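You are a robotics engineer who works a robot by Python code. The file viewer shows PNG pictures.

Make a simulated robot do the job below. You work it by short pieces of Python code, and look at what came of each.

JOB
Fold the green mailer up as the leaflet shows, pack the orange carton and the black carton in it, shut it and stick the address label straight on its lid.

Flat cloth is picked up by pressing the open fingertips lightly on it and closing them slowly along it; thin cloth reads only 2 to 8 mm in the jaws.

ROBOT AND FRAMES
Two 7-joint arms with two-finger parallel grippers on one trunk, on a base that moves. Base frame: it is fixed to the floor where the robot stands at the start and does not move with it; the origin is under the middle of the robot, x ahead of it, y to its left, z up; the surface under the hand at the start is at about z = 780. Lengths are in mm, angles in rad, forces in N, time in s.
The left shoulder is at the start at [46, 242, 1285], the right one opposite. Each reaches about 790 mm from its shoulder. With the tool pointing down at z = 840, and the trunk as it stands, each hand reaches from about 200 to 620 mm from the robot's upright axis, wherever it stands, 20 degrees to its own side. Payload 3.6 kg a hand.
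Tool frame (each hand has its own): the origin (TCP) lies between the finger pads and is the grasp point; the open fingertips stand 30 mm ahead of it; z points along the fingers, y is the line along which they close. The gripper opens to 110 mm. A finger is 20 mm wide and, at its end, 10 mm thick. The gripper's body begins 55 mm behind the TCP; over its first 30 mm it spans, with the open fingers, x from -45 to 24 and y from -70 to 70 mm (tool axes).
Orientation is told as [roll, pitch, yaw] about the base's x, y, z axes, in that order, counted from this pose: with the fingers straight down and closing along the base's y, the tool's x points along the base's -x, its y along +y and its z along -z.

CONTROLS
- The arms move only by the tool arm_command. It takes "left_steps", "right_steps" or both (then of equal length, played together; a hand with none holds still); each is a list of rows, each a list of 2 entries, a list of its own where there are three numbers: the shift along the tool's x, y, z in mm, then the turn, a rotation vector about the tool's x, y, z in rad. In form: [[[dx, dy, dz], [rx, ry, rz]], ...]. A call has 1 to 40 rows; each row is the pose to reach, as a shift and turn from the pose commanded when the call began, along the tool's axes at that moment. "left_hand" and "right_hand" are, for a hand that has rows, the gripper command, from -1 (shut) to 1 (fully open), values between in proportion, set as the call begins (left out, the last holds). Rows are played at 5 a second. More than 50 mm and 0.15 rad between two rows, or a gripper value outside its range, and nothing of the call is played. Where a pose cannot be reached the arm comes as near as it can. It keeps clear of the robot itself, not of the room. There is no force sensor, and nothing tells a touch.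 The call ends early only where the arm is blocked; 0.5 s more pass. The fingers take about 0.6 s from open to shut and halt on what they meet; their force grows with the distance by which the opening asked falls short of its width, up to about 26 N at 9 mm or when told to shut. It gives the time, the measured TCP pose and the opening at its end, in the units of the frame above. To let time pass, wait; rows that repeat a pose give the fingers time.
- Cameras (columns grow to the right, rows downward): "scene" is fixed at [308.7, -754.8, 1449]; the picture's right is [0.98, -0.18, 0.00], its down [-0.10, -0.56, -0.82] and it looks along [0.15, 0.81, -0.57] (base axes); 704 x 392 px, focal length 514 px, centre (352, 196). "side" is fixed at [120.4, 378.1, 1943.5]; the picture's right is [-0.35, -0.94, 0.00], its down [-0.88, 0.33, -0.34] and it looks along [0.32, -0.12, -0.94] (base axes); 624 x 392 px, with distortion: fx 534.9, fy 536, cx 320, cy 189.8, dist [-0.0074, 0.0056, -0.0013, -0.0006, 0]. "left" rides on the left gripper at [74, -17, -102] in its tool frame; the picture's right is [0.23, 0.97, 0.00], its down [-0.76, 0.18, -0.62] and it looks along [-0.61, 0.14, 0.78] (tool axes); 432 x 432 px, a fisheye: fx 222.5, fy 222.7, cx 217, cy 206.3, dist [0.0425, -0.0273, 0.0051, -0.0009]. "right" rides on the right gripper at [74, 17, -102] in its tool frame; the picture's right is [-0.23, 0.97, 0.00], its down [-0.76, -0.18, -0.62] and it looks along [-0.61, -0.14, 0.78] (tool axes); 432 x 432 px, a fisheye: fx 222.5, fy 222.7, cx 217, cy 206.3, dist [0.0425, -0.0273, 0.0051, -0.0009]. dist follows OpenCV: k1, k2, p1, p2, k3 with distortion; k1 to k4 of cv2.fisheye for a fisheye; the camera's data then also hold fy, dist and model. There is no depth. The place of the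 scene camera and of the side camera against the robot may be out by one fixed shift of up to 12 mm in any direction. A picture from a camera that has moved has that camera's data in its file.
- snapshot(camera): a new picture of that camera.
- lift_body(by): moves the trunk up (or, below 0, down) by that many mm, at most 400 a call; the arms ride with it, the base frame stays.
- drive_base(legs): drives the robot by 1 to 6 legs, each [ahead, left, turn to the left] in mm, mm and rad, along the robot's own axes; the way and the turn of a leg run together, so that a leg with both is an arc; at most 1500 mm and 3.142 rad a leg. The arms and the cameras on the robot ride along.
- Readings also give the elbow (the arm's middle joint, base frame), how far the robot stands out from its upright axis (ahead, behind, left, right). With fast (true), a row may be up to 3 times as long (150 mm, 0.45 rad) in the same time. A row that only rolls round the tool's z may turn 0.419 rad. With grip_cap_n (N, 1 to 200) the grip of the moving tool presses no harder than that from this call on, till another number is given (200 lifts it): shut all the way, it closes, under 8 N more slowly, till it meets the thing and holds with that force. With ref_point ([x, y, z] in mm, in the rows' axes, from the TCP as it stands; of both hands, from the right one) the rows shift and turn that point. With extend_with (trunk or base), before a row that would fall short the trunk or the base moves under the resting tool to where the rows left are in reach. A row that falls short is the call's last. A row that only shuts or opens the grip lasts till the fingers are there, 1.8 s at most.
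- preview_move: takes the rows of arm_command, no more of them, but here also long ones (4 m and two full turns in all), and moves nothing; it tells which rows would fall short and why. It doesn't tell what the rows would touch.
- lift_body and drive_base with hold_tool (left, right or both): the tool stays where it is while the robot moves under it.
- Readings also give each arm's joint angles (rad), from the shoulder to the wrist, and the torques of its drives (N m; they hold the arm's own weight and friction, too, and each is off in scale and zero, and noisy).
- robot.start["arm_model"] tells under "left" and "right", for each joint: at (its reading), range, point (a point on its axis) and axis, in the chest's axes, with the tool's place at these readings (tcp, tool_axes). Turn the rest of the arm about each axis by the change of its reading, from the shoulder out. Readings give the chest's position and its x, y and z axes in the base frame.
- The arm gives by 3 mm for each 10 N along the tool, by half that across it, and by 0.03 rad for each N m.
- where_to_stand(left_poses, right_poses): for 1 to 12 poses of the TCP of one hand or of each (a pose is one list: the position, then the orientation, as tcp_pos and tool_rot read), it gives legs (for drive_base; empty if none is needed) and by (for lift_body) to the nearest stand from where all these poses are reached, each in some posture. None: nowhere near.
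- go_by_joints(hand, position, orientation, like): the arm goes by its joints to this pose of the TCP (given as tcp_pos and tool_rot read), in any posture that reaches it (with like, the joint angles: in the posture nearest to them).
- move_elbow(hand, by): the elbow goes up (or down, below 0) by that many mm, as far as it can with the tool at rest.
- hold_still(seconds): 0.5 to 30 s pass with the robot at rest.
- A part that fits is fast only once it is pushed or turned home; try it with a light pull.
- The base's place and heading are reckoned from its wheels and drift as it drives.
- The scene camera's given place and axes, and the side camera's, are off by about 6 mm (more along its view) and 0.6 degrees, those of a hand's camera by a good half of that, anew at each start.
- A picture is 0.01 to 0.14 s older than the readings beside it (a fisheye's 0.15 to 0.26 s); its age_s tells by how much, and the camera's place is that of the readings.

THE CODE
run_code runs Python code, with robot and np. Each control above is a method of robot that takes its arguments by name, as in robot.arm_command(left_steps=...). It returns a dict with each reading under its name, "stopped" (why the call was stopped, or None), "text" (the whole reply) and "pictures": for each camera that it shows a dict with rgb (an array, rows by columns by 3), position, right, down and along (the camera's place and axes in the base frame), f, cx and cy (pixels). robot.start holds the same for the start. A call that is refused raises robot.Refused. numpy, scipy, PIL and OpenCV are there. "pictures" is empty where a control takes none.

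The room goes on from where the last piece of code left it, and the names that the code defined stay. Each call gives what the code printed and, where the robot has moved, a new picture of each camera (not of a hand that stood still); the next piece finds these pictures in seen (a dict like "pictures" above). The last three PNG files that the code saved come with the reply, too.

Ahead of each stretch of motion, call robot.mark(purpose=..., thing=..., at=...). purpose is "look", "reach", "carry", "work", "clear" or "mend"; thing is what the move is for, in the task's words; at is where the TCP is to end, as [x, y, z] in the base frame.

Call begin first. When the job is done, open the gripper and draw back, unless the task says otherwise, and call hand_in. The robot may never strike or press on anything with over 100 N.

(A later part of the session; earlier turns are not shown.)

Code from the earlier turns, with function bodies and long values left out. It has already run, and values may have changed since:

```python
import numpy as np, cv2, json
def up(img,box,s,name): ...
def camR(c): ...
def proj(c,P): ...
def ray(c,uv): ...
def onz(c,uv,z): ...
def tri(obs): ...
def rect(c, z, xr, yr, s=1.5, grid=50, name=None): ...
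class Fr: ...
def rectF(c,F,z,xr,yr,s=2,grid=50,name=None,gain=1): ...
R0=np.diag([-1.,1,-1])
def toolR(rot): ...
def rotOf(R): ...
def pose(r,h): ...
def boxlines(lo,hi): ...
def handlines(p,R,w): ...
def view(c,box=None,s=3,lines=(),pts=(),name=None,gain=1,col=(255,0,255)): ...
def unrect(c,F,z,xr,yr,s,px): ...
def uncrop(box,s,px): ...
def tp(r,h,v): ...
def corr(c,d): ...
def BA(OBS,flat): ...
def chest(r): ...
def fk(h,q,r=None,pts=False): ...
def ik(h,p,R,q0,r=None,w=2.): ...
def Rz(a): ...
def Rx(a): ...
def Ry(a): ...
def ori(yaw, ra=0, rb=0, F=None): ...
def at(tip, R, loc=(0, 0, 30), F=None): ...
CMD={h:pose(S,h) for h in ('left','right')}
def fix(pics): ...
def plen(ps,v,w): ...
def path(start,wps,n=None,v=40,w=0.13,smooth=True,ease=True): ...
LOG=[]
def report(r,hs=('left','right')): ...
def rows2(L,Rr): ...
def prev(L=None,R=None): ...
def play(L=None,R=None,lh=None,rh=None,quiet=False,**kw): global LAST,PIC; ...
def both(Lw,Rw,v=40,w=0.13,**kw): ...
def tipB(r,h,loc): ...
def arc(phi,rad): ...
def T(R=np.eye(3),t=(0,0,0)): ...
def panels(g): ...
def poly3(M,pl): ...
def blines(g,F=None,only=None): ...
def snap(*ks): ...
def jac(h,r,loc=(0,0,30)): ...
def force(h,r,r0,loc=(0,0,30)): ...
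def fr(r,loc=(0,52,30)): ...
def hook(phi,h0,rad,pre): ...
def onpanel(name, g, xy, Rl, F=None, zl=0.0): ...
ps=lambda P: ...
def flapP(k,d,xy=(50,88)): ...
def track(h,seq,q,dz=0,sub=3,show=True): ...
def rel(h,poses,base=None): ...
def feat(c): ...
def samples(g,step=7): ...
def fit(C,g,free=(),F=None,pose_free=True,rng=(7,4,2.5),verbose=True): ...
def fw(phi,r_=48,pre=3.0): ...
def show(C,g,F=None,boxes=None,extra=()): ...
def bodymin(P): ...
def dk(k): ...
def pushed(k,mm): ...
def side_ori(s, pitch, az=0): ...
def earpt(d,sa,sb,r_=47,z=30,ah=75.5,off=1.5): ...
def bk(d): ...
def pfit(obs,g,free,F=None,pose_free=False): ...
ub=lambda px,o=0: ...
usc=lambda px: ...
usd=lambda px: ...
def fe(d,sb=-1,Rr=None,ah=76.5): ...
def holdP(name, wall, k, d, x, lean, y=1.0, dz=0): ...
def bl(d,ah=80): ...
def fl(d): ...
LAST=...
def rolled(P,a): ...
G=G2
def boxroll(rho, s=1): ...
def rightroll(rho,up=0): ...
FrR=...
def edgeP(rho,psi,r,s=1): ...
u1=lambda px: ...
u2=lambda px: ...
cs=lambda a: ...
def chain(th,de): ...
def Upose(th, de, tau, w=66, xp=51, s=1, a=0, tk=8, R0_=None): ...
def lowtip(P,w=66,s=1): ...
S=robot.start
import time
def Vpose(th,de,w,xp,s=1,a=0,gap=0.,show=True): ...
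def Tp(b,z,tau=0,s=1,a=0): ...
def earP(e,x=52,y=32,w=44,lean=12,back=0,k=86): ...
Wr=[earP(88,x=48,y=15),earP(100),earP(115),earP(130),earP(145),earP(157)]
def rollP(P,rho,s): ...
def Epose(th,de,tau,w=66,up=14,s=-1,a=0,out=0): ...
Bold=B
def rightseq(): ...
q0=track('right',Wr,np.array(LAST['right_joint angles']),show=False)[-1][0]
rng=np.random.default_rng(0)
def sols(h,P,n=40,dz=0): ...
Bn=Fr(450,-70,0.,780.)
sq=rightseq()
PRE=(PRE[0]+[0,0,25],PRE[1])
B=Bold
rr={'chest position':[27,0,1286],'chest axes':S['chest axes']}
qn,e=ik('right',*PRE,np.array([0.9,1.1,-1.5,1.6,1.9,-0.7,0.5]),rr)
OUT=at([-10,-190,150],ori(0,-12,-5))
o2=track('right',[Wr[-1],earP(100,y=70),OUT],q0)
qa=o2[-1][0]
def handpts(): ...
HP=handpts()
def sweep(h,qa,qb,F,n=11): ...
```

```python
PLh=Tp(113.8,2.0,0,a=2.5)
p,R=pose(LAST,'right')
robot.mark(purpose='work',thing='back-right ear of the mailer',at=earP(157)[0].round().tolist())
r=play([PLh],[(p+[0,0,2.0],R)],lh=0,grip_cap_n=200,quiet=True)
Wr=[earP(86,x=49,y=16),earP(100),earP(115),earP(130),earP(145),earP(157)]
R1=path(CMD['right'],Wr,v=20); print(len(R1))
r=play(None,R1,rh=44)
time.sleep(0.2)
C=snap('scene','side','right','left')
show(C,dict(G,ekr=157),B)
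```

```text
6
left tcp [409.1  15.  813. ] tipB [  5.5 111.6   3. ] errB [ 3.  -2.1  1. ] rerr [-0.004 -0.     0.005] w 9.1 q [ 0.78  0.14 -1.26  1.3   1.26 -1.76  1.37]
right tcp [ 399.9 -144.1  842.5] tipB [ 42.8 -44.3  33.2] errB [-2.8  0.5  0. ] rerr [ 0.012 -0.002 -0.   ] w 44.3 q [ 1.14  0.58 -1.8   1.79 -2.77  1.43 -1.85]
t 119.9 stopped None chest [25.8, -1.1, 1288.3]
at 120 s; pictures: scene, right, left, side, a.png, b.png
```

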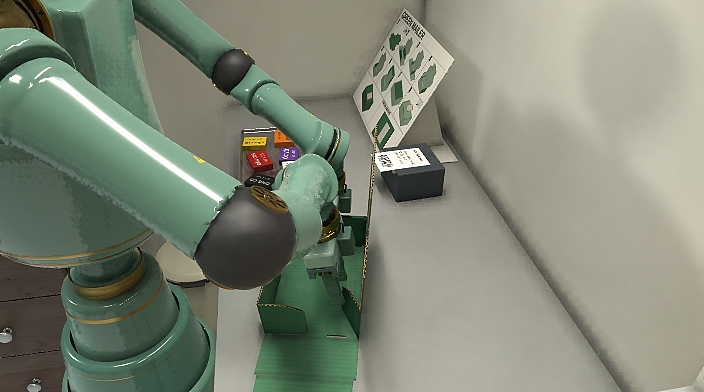

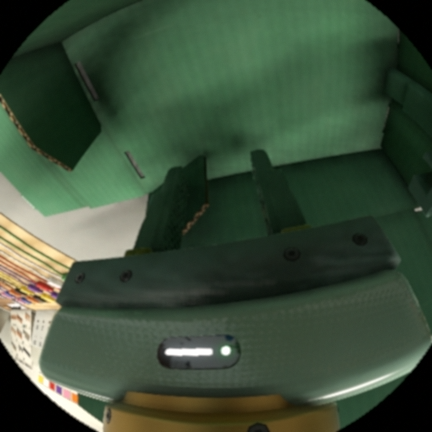

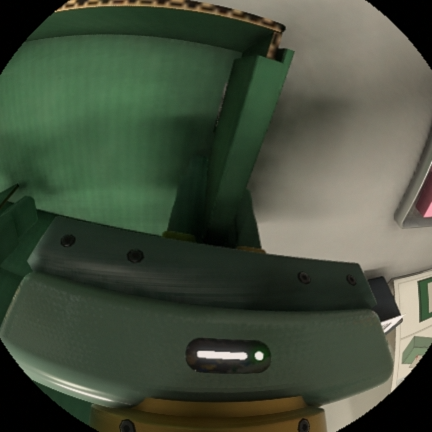

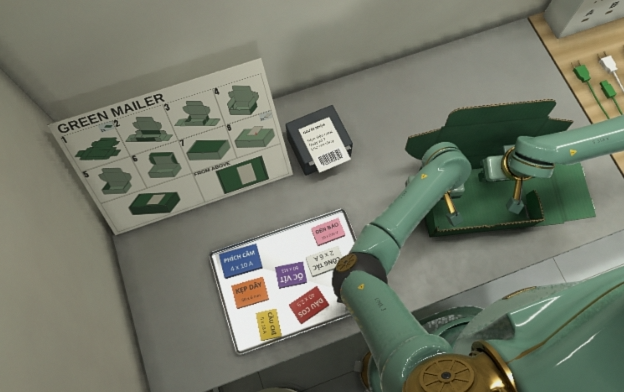

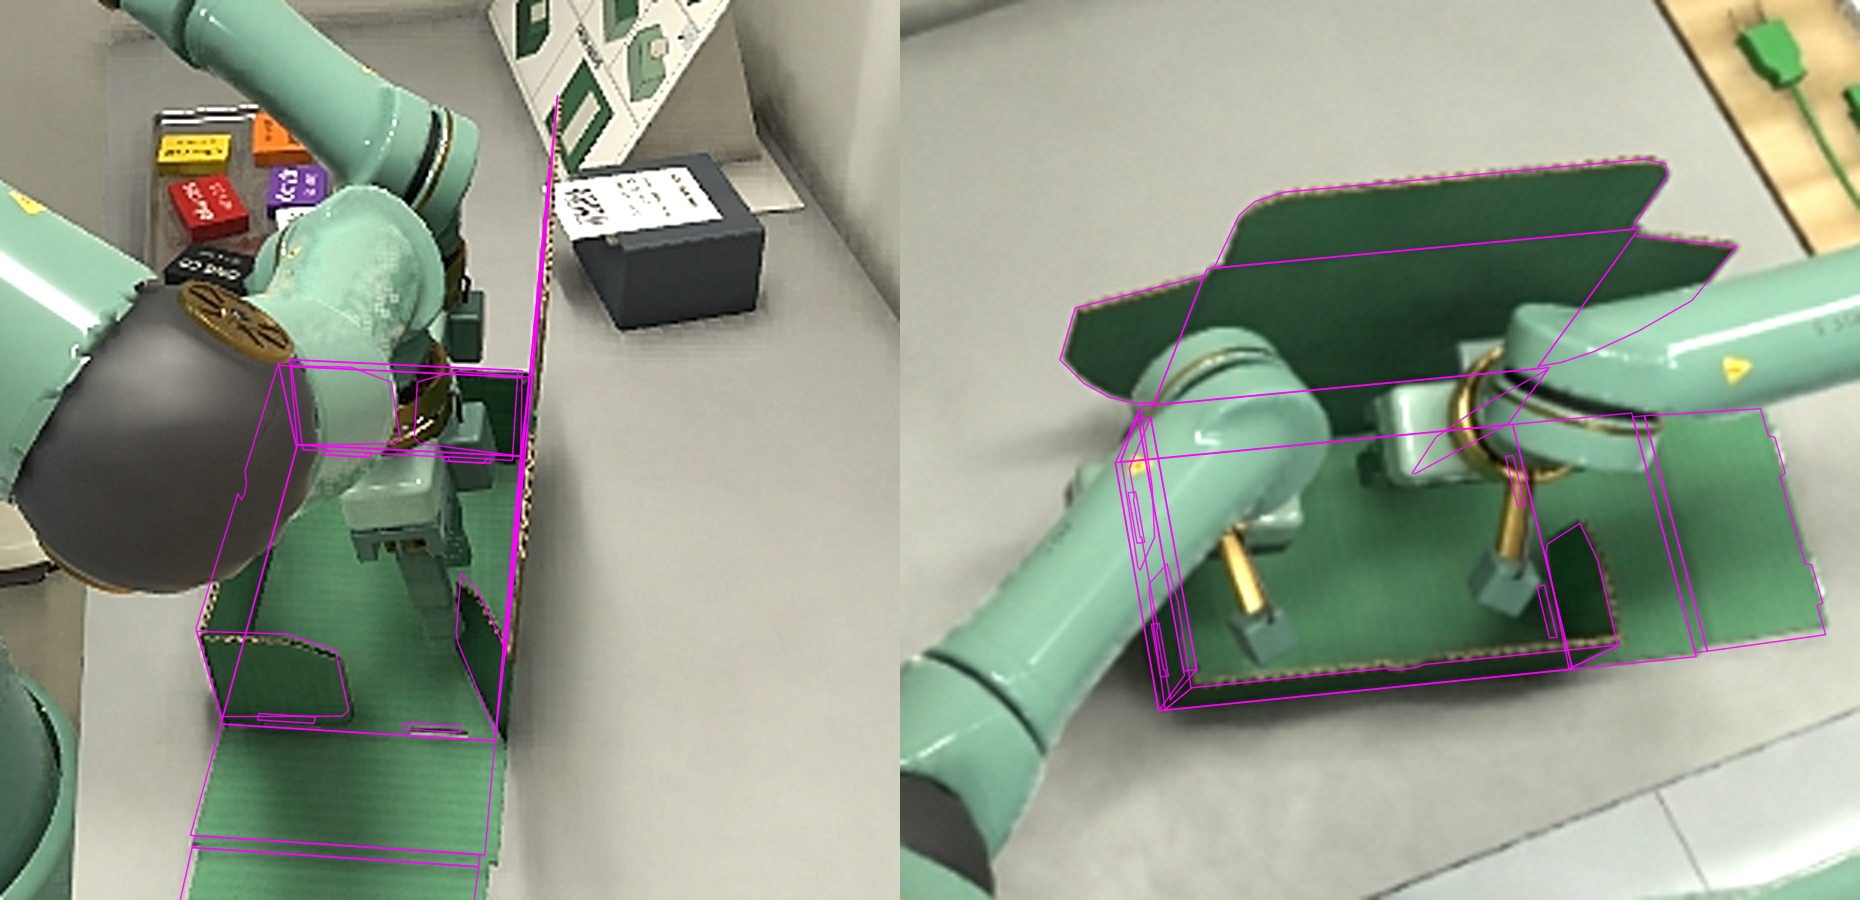

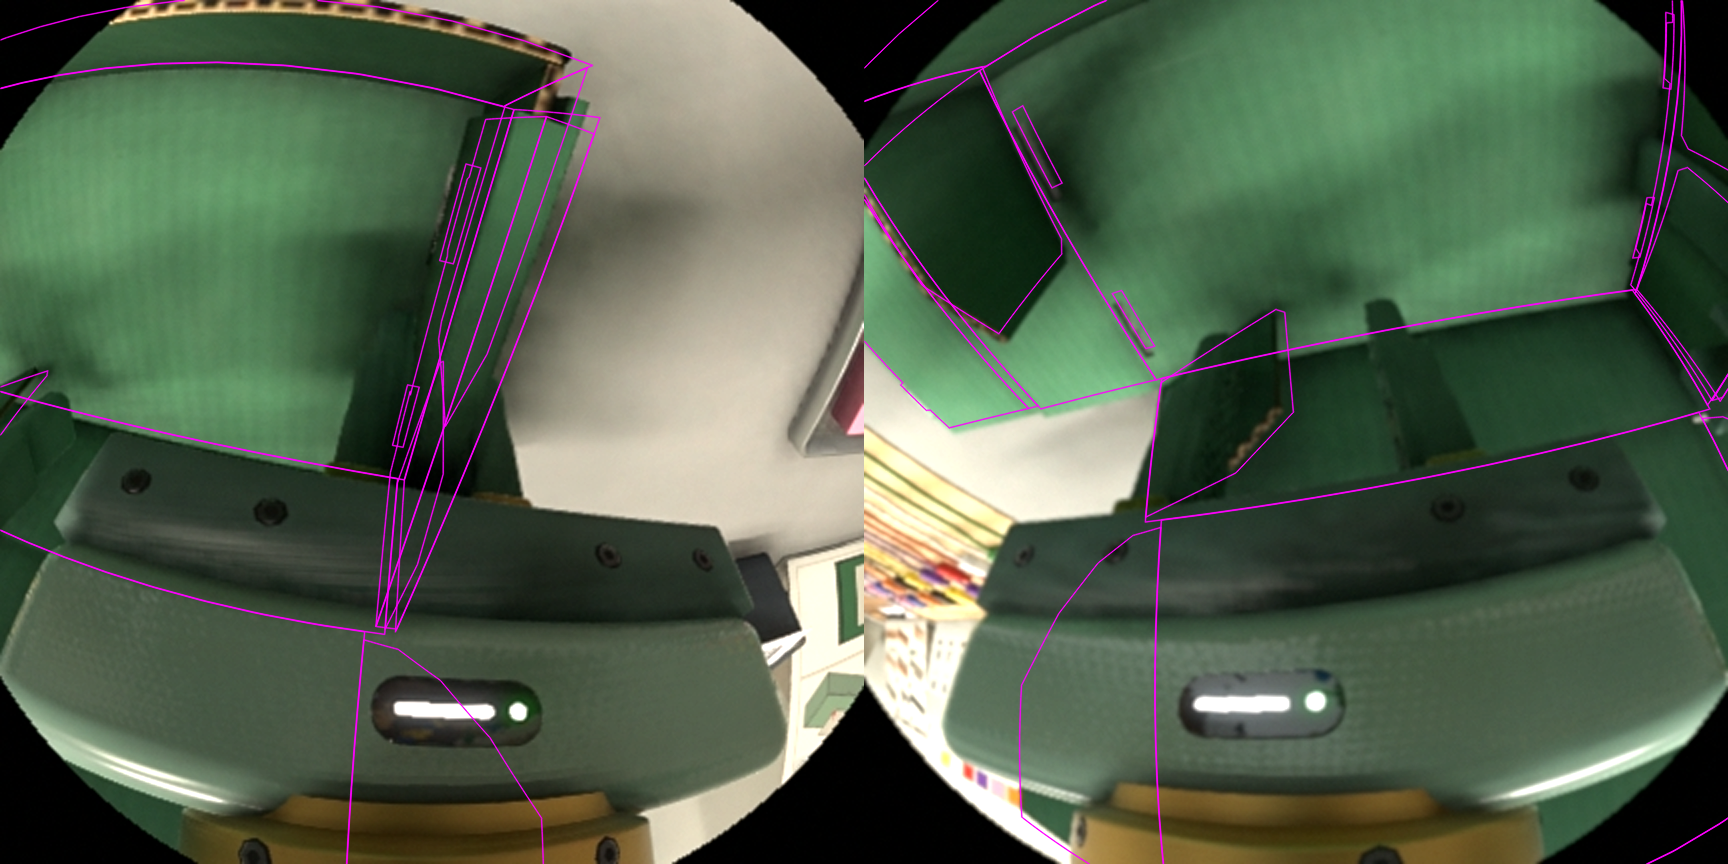

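```python
p,R=CMD['right']; Pp=(p+B.R@[5.5,1.0,0],R)
r=play(None,[Pp]*16)
C=snap('scene','side','right')
F1,g1=fit(C,dict(G,ekr=157),free=('k','f'))
view(C['right'],(130,120,300,260),6,blines(dict(g1,ekr=157),F1,['ekr','k']),name='a.png',gain=2.5)
```

```text
left tcp [409.   14.8 813. ] tipB [  5.5 111.4   3. ] errB [ 3.  -2.3  1. ] rerr [-0.004 -0.002  0.005] w 9.1 q [ 0.78  0.14 -1.26  1.31  1.26 -1.76  1.37]
right tcp [ 405.  -145.1  841.3] tipB [ 48. -44.  32.] errB [-3.1 -0.2 -1.2] rerr [ 0.012 -0.002 -0.   ] w 44.3 q [ 1.14  0.58 -1.8   1.77 -2.75  1.42 -1.86]
t 123.1 stopped None chest [25.8, -1.1, 1288.3]
fit [379.5 -96. ] -14.1 shift [ 4.7 -3.2] {'k': np.float64(87.4), 'f': np.float64(81.6)} rms 0.99 {'base': 26, 'f': 22, 'k': 57, 'efr': 11, 'ekl': 6, 'ekr': 13, 'sl': 6, 'tl': 5, 'il': 2, 'lid': 32, 'dr': 36, 'efl': 2, 'sr': 1, 'ir': 9, 'tuck': 38, 'dl': 25}
at 123 s; pictures: scene, right, side, a.png
```

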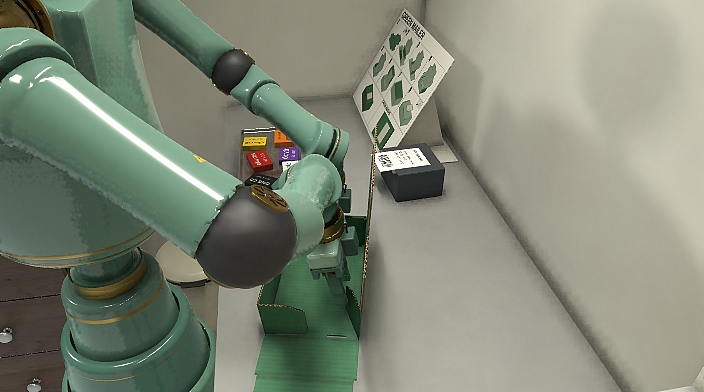

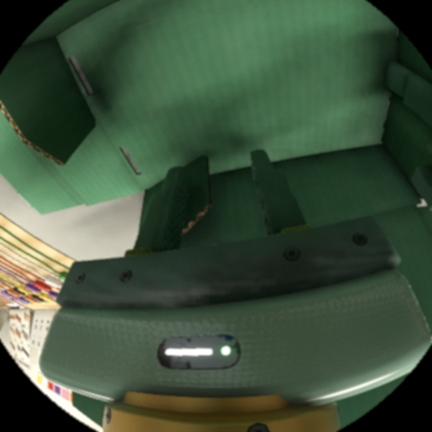

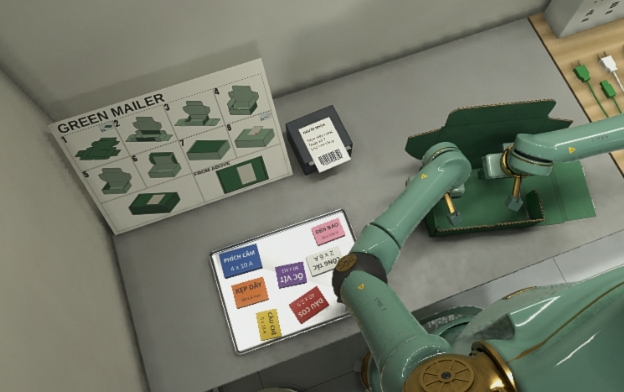

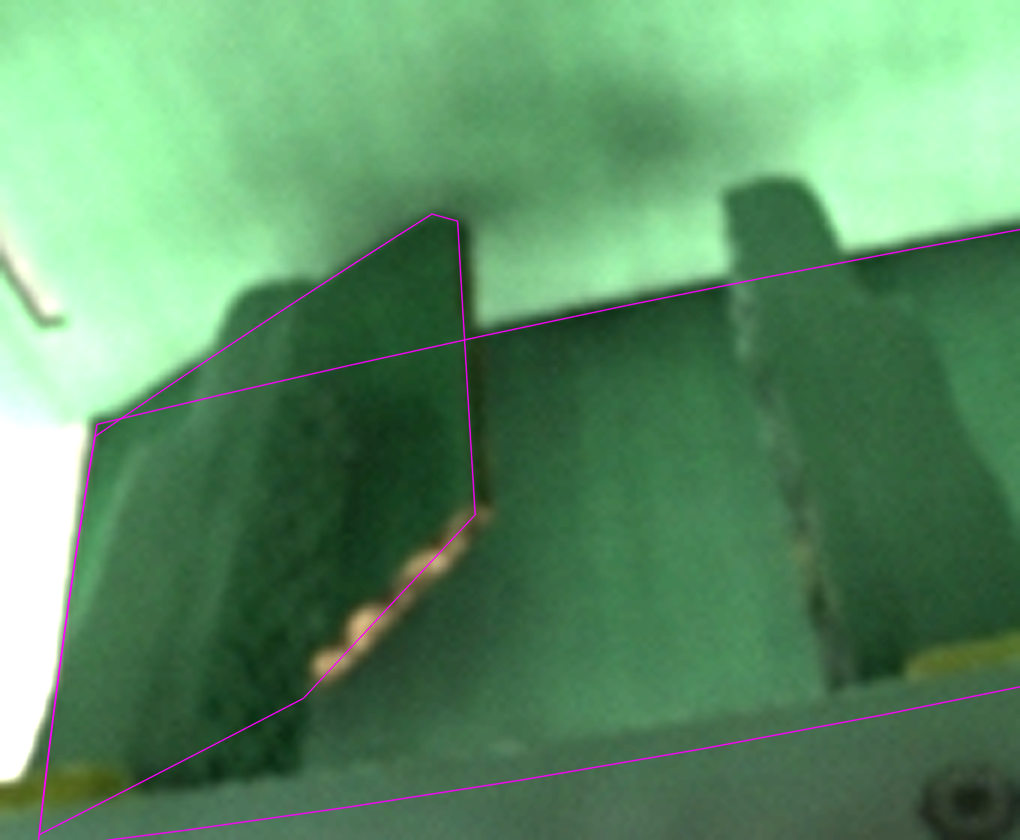

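```python
Bc=Fr(*B.w([3.5,-2.7,0])[:2],B.h+0.005,780.); B=Bc
pL,RL=pose(LAST,'left'); GL=(Bc.l(pL),Bc.R.T@RL); print(GL[0],GL[1].round(3))
def leftFor(F,dz=0): return F.w(GL[0]+[0,0,dz]),F.R@GL[1]
MID=at((-70,-300,125),Bn.R@Ry(-20)@Rx(15)@Rz(-15)@R0,F=Bn)
Ra=[CMD['right']]*3+path(CMD['right'],[earP(142,y=33),earP(124,y=40),earP(106,y=52),earP(93,y=70),at([12,-118,100],ori(0,0,-12))],v=24,ease=False)
Rb=path(Ra[-1],[at([0,-170,115],ori(0,3,-14)),MID],n=8)
La=[CMD['left']]*len(Ra)
Lb=path(CMD['left'],[leftFor(Fr(*(0.85*Bc.o[:2]+0.15*Bn.o[:2]),0.85*Bc.h,780.),1.0),leftFor(Bn,0.5)],n=8)
print(len(Ra)); ok=prev(La+Lb,Ra+Rb)
if ok:
    robot.mark(purpose='carry',thing='the mailer, slid square and farther',at=Lb[-1][0].round().tolist())
    r=play(La+Lb,Ra+Rb)
    B=Bn; time.sleep(0.2)
    C=snap('scene','side','right','left')
    F1,g1=fit(C,dict(G,ekr=90),free=('k','f','ekr'))
    show(C,g1,F1,boxes={'scene':(220,92,520,392),'side':(344,30,584,255)})
```

```text
[  2.559 114.191  33.   ] [[-1.    -0.     0.002]
 [-0.     1.    -0.004]
 [-0.002 -0.004 -1.   ]]
8
preview: every row is in reach
left tcp [453.9  41.8 813.4] tipB [ 39.5 151.2   3.4] errB [ 1.9 -2.  -0.1] rerr [-0.003  0.002 -0.004] w 9.1 q [ 0.82  0.13 -1.18  1.15  1.26 -1.71  1.44]
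right tcp [ 366.9 -379.2  930. ] tipB [  66.4 -267.8  122.9] errB [-2.7 -2.2 -2.2] rerr [ 0.012 -0.001 -0.007] w 44.3 q [ 1.23  1.48 -1.79  2.02 -2.06  0.68 -2.48]
t 126.9 stopped None chest [25.9, -1.3, 1288.3]
fit [451.8 -71.2] -0.43 shift [ 1.8 -1.2] {'k': np.float64(86.9), 'f': np.float64(85.0), 'ekr': np.float64(97.8)} rms 0.97 {'base': 48, 'f': 82, 'k': 23, 'efl': 12, 'ekl': 9, 'ekr': 19, 'sl': 24, 'tl': 13, 'il': 3, 'sr': 3, 'ir': 15, 'lid': 6, 'tuck': 58, 'dl': 23, 'dr': 52, 'efr': 3}
at 127 s; pictures: scene, right, left, side, a.png, b.png
```

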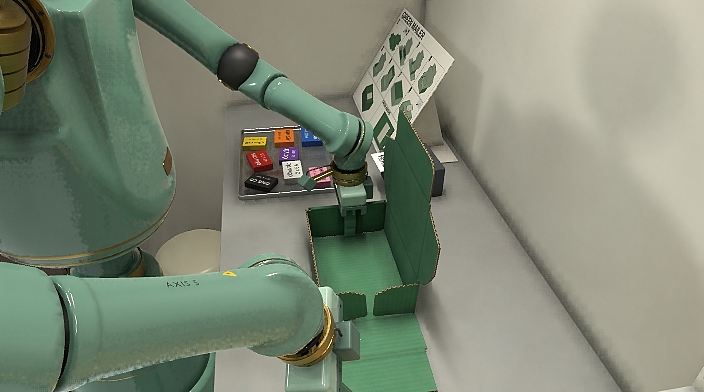

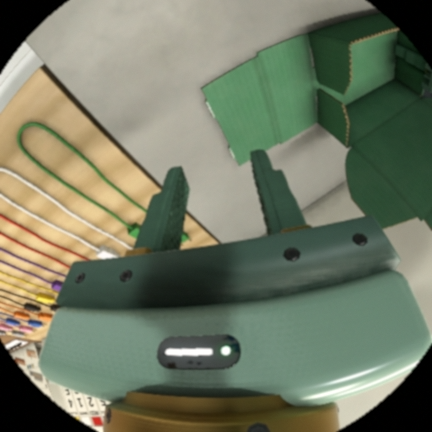

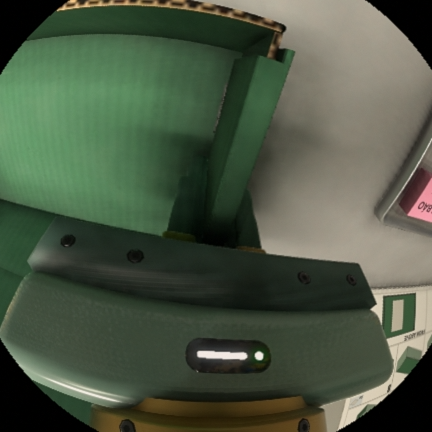

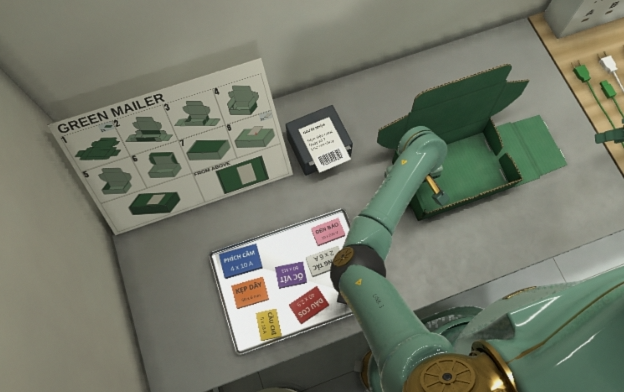

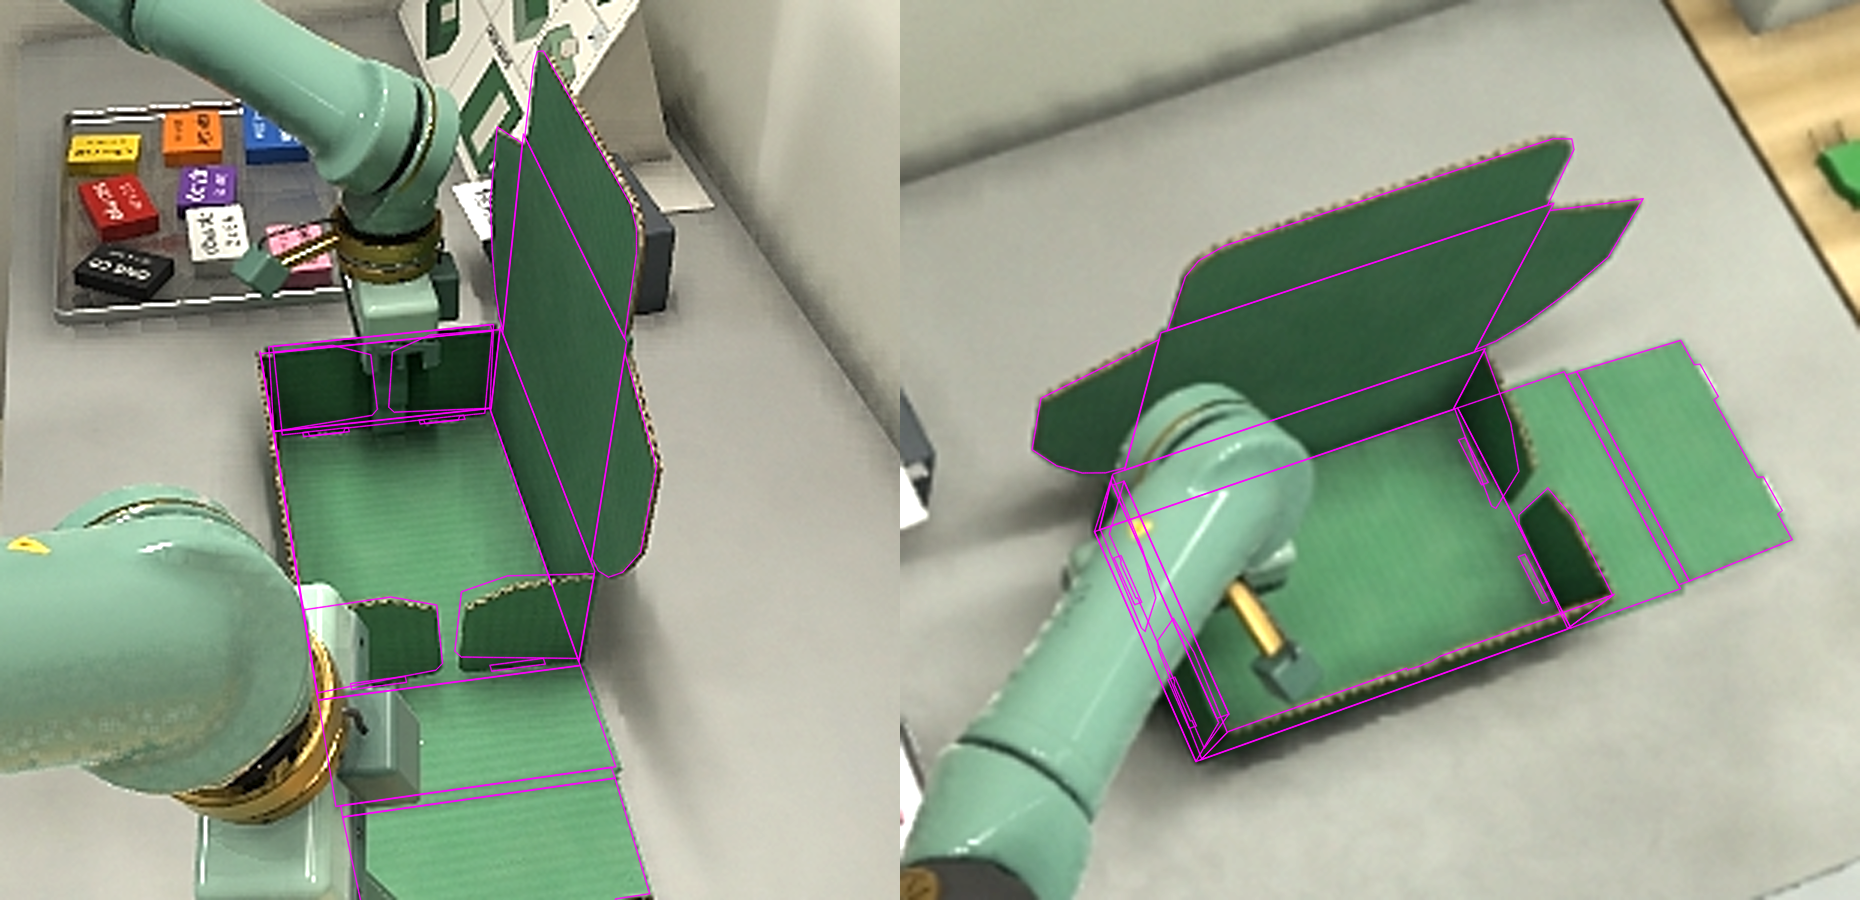

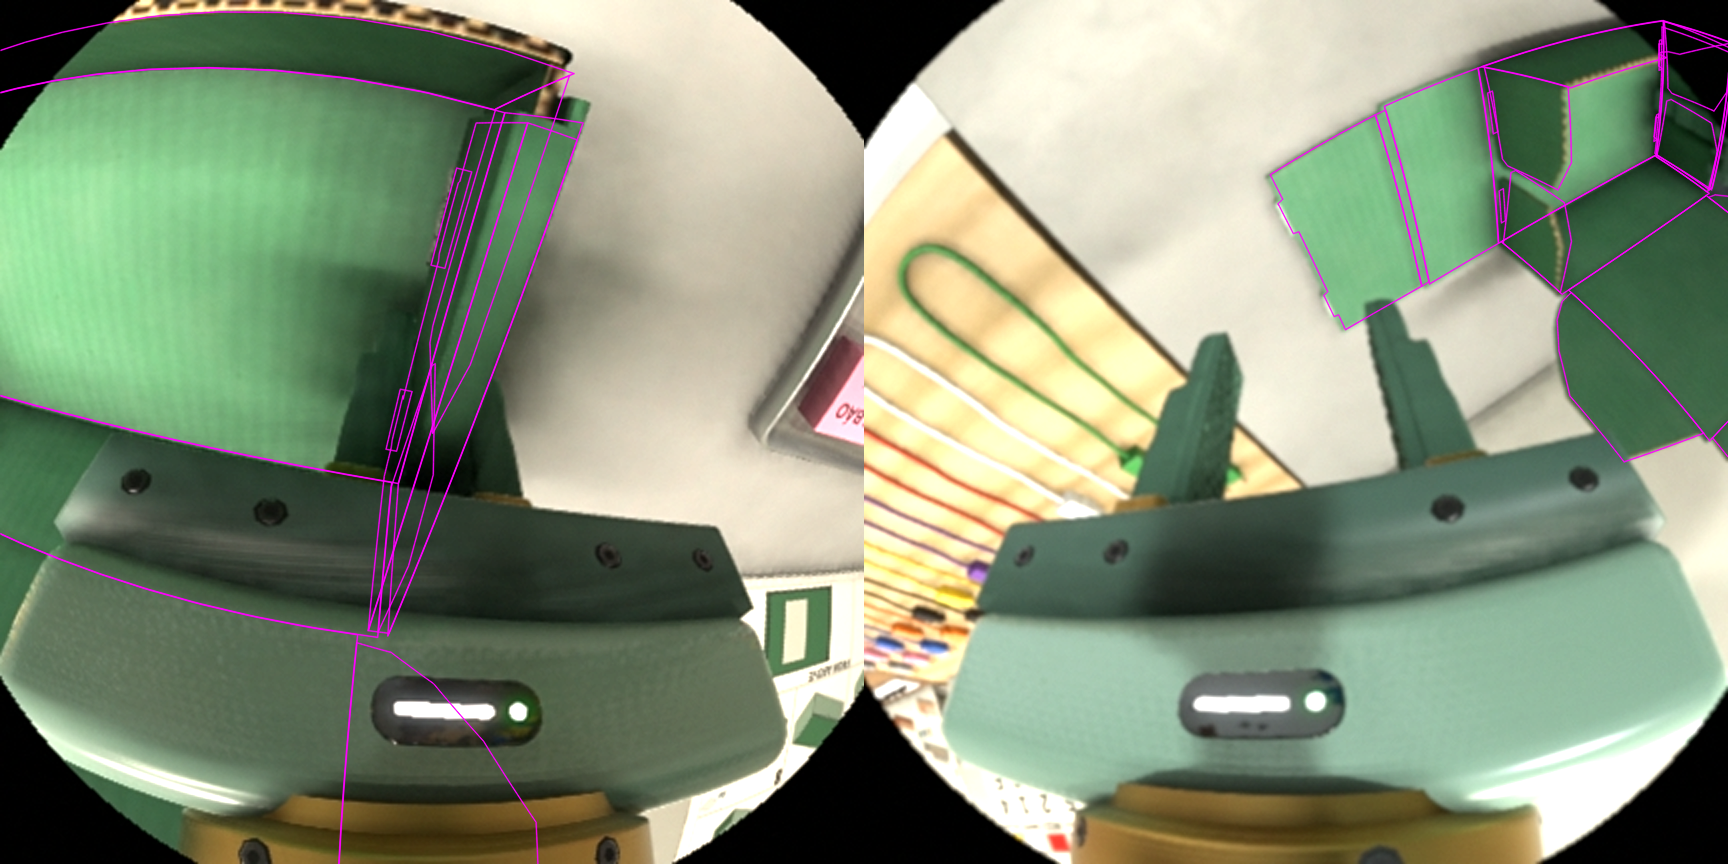

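```python
B=F1; G.update(k=86.9,f=85.)
sg=np.sign(panels({})['ekr'][1][3][1])
us2=lambda px:uncrop(np.array([220,92]),3,px); ud2=lambda px:uncrop(np.array([344,30]),4,(px[0]-900,px[1]))
_,g1=pfit([(C['scene'],'ekr',(71,sg*53.5),us2((464,607))),(C['right'],'ekr',(71,sg*53.5),ub((1551,213),864)),(C['side'],'ekr',(71,sg*53.5),ud2((1533,467)))],dict(G,ekr=88),['ekr'])
G['ekr']=g1['ekr']
PRE=rollP(Epose(0,0,30,out=22),10,-1); PRE=(PRE[0]+[0,0,22],PRE[1])
qn,e=ik('right',*PRE,qn,rr); print(qn.round(2),e)
sweep('right',np.array(LAST['right_joint angles']),qn,B,6)
```

```text
[451.8 -71.2] -0.43 {'ekr': 87.7} [ 0.2  0.3  0.2 -2.2  1.4 -0.6]
[ 1.05  1.04 -1.5   1.27  2.13 -1.19  0.39] 0.0003830664765806514
0.0 tip [ -71. -300.  121.] max b -261.0 at a,z [-112.  211.] min z 107.0 z [ 0.33  0.27 -0.9 ]
0.2 tip [   4. -252.  161.] max b -242.0 at a,z [-83. 299.] min z 136.0 z [ 0.52  0.53 -0.67]
0.4 tip [  95. -299.  187.] max b -262.0 at a,z [ 79. 187.] min z 186.0 z [ 0.79  0.35 -0.5 ]
0.6 tip [ 122. -384.  147.] max b -313.0 at a,z [ 30. 256.] min z 121.0 z [ 0.77 -0.01 -0.63]
0.8 tip [  68. -401.   75.] max b -321.0 at a,z [ -9. 188.] min z 60.0 z [ 0.41 -0.07 -0.91]
1.0 tip [  -0. -314.   55.] max b -277.0 at a,z [ 0. 69.] min z 41.0 z [ 0.    0.34 -0.94]
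at 127 s; pictures: none, as the robot has not moved
```

```python
robot.mark(purpose='reach',thing='right side wall of the mailer',at=PRE[0].round().tolist())
r=robot.go_by_joints(hand='right',position=PRE[0].tolist(),orientation=rotOf(PRE[1]).tolist(),like=qn.tolist()); LAST=r; LOG.append(r); CMD['right']=PRE; report(r)
if r['stopped'] is None and abs(r['right_joint angles'][4]-qn[4])<0.6:
    PL0=CMD['left']; PL0=(PL0[0]+[0,0,-1.5],PL0[1])
    def leftroll(rho,dz=0): P=rollP(PL0,rho,-1); return P[0]+[0,0,dz],P[1]
    E0=rollP(Epose(0,0,30,out=9),10,-1)
    L=[leftroll(x) for x in (2,5.5,8.5,10)]; R_=path(CMD['right'],[rollP(Epose(0,0,30,out=15),10,-1),E0],n=4)
    if prev(L,R_):
        r=play(L,R_,rh=66); time.sleep(0.2)
        C=snap('scene','side','right','left')
        pR,RR=pose(LAST,'right')
        show(C,G,FrR(B,10,-1),boxes={'scene':(220,92,520,392),'side':(364,30,604,255)},extra=handlines(pR,RR,66))
```

```text
left tcp [453.6  41.9 813.3] tipB [  1.1 113.    3.3] errB [ 1.1 -2.3 -0.2] rerr [-0.001 -0.001 -0.004] w 9.1 q [ 0.82  0.13 -1.18  1.15  1.26 -1.71  1.44]
right tcp [ 450.1 -396.6  863.5] tipB [   0.8 -315.    55.3] errB [ 0.8 -0.9  0.2] rerr [ 0.004 -0.001  0.004] w 44.3 q [ 1.02  1.03 -1.44  1.25  2.12 -1.21  0.38]
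t 131.9 stopped None chest [26.0, -1.3, 1288.3]
preview: every row is in reach
left tcp [454.6  49.  813.8] tipB [  1.9 114.8   4.3] errB [ 2.  -0.8  1.7] rerr [-0.003  0.001 -0.005] w 9.1 q [ 0.77  0.22 -1.11  1.23  1.3  -1.56  1.29]
right tcp [ 449.1 -383.7  844.2] tipB [  -0.3 -302.1   36. ] errB [-0.3 -0.3 -1.5] rerr [ 0.004 -0.001  0.002] w 66.4 q [ 0.99  0.99 -1.44  1.23  2.09 -1.17  0.38]
t 133.2 stopped None chest [25.9, -1.5, 1288.3]
at 133 s; pictures: scene, right, left, side, a.png, b.png
```

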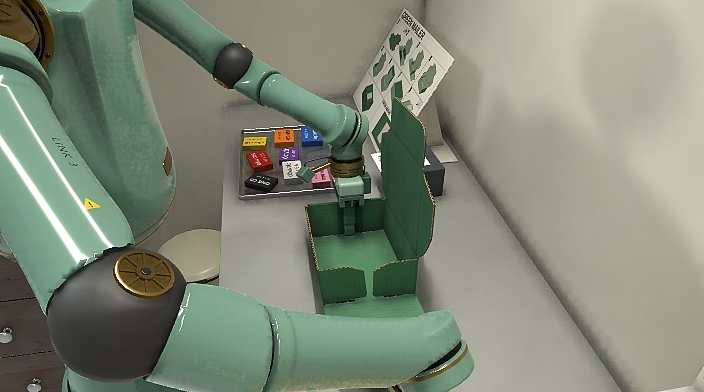

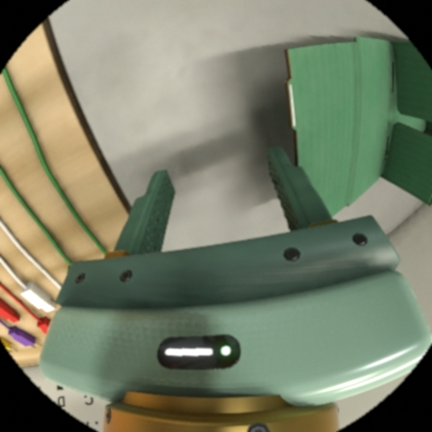

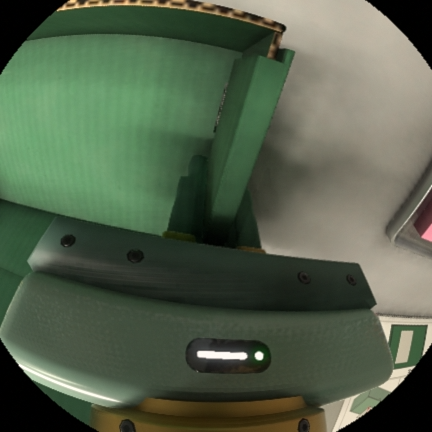

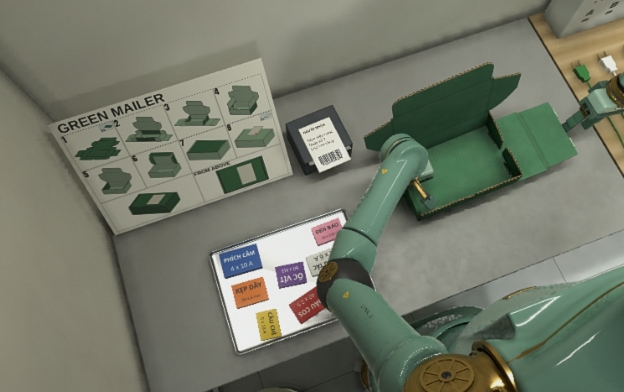

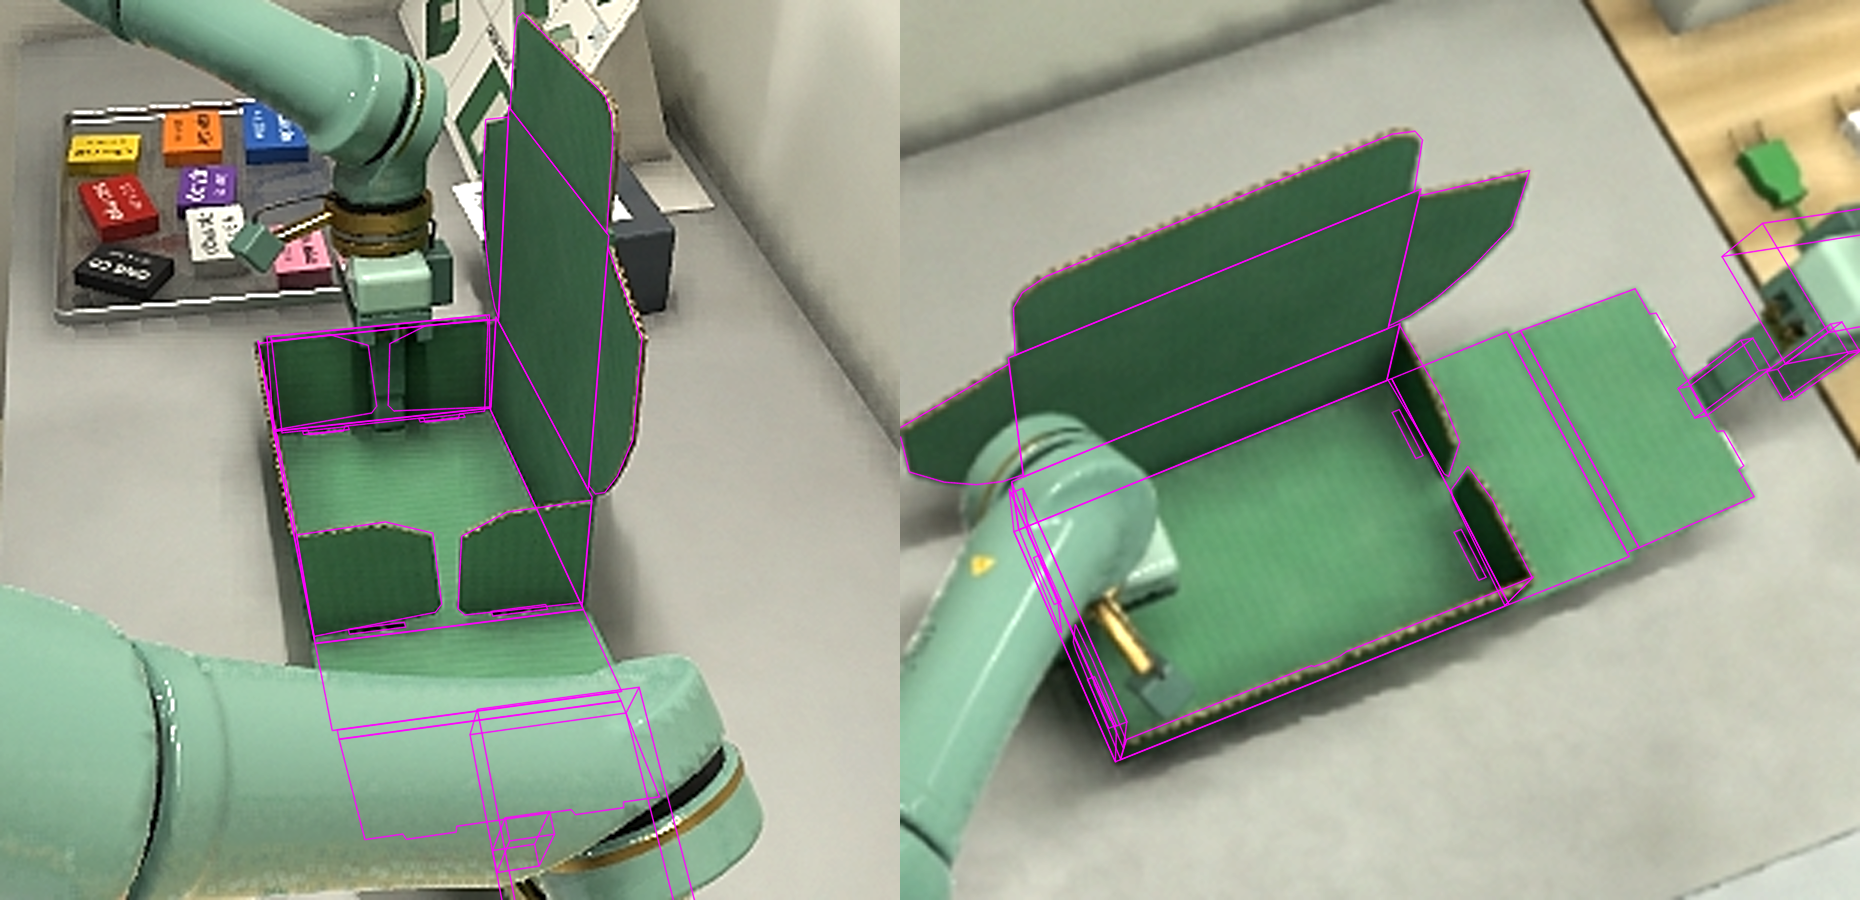

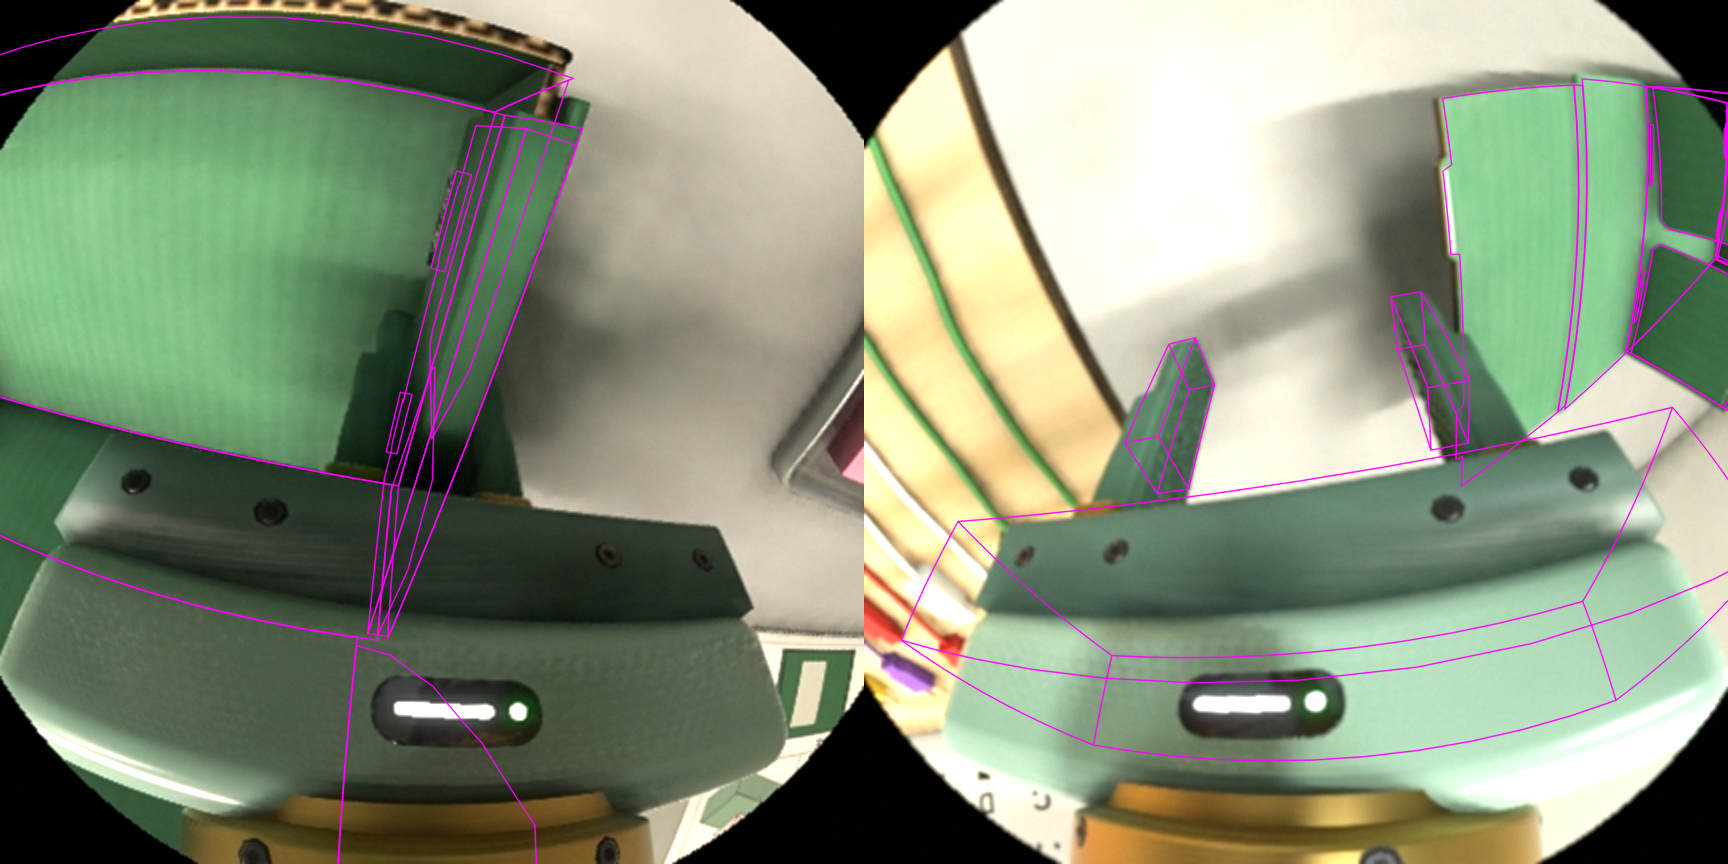

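```python
SQ=[(10,Epose(1,2,30,up=15,out=-0.5)),(9,Epose(4.5,12,30,up=15)),(7.3,Epose(9,25,29,up=15)),(5,Epose(14,39,29,up=15)),(2.7,Upose(19,53,29,xp=46.5,s=-1)),(0.8,Upose(23.5,66,32,xp=46.5,s=-1)),
    (0,Upose(26,75,38,xp=46.5,s=-1)),(0,Upose(29,82,44.5,xp=46.5,s=-1)),(0,Upose(32.5,88,51,xp=46.5,s=-1)),(0,Upose(37,91,56.5,xp=46.5,s=-1)),(0,Upose(42,92,59,xp=46.5,s=-1))]
R_=[rollP(P,rho,-1) for rho,P in SQ]; L=[leftroll(rho,-(10-rho)*0.25) for rho,P in SQ]
for P in R_: print(B.l(P[0]+P[1]@[0,41,30]).round(1),lowtip(P,66,-1))
if prev(L,R_):
    robot.mark(purpose='work',thing='right side wall of the mailer',at=R_[-1][0].round().tolist())
    r=play(L,R_); time.sleep(0.25)
    C=snap('scene','side','right','left')
    pR,RR=pose(LAST,'right'); BX={'scene':(220,92,520,392),'side':(364,30,604,255)}
    show(C,dict(G,sr=42,tr=46,ir=46),B,boxes=BX,extra=handlines(pR,RR,66))
```

```text
[  -0.  -253.2   58.9] (array([  -0. , -322.7,   33.6]), np.float64(207.7), np.float64(8.8))
[  -0.  -248.3   72.8] (array([   0. , -317.3,   46.3]), np.float64(204.7), np.float64(12.5))
[  -0.  -237.3   86.1] (array([  -0. , -306.1,   58.8]), np.float64(197.0), np.float64(16.8))
[  -0.  -220.9   94.1] (array([  -0. , -288.5,   64. ]), np.float64(181.9), np.float64(20.0))
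[  -0.  -203.3   96.6] (array([  -0. , -269.7,   63.9]), np.float64(164.3), np.float64(22.2))
[  -0.  -186.9   94.7] (array([  -0. , -250.2,   56.4]), np.float64(143.4), np.float64(22.4))
[   0.  -175.2   92.9] (array([   0. , -233.5,   47.4]), np.float64(124.7), np.float64(21.4))
[  -0.  -163.6   94.1] (array([  -0. , -216.4,   42.2]), np.float64(106.8), np.float64(22.2))
[   0.  -152.4   94.3] (array([  -0. , -199. ,   36.8]), np.float64(88.7), np.float64(23.3))
[  -0.  -143.    95.5] (array([  -0. , -183.9,   33.8]), np.float64(73.7), np.float64(25.8))
[   0.  -134.9   97.4] (array([   0. , -173.1,   34. ]), np.float64(64.2), np.float64(30.1))
preview: every row is in reach
left tcp [453.7  42.9 813. ] tipB [  1.2 114.    3. ] errB [ 1.2 -1.3  3.5] rerr [-0.002 -0.003 -0.001] w 9.1 q [ 0.82  0.13 -1.18  1.15  1.26 -1.71  1.43]
right tcp [ 449.3 -252.9  858.1] tipB [  -1.  -156.    62.7] errB [-1.1  0.1  0.3] rerr [ 0.    -0.004 -0.   ] w 66.4 q [ 0.73  0.78 -1.12  1.04  2.68 -1.34  0.03]
t 136.0 stopped None chest [25.5, -1.4, 1288.3]
at 136 s; pictures: scene, right, left, side, a.png, b.png
```

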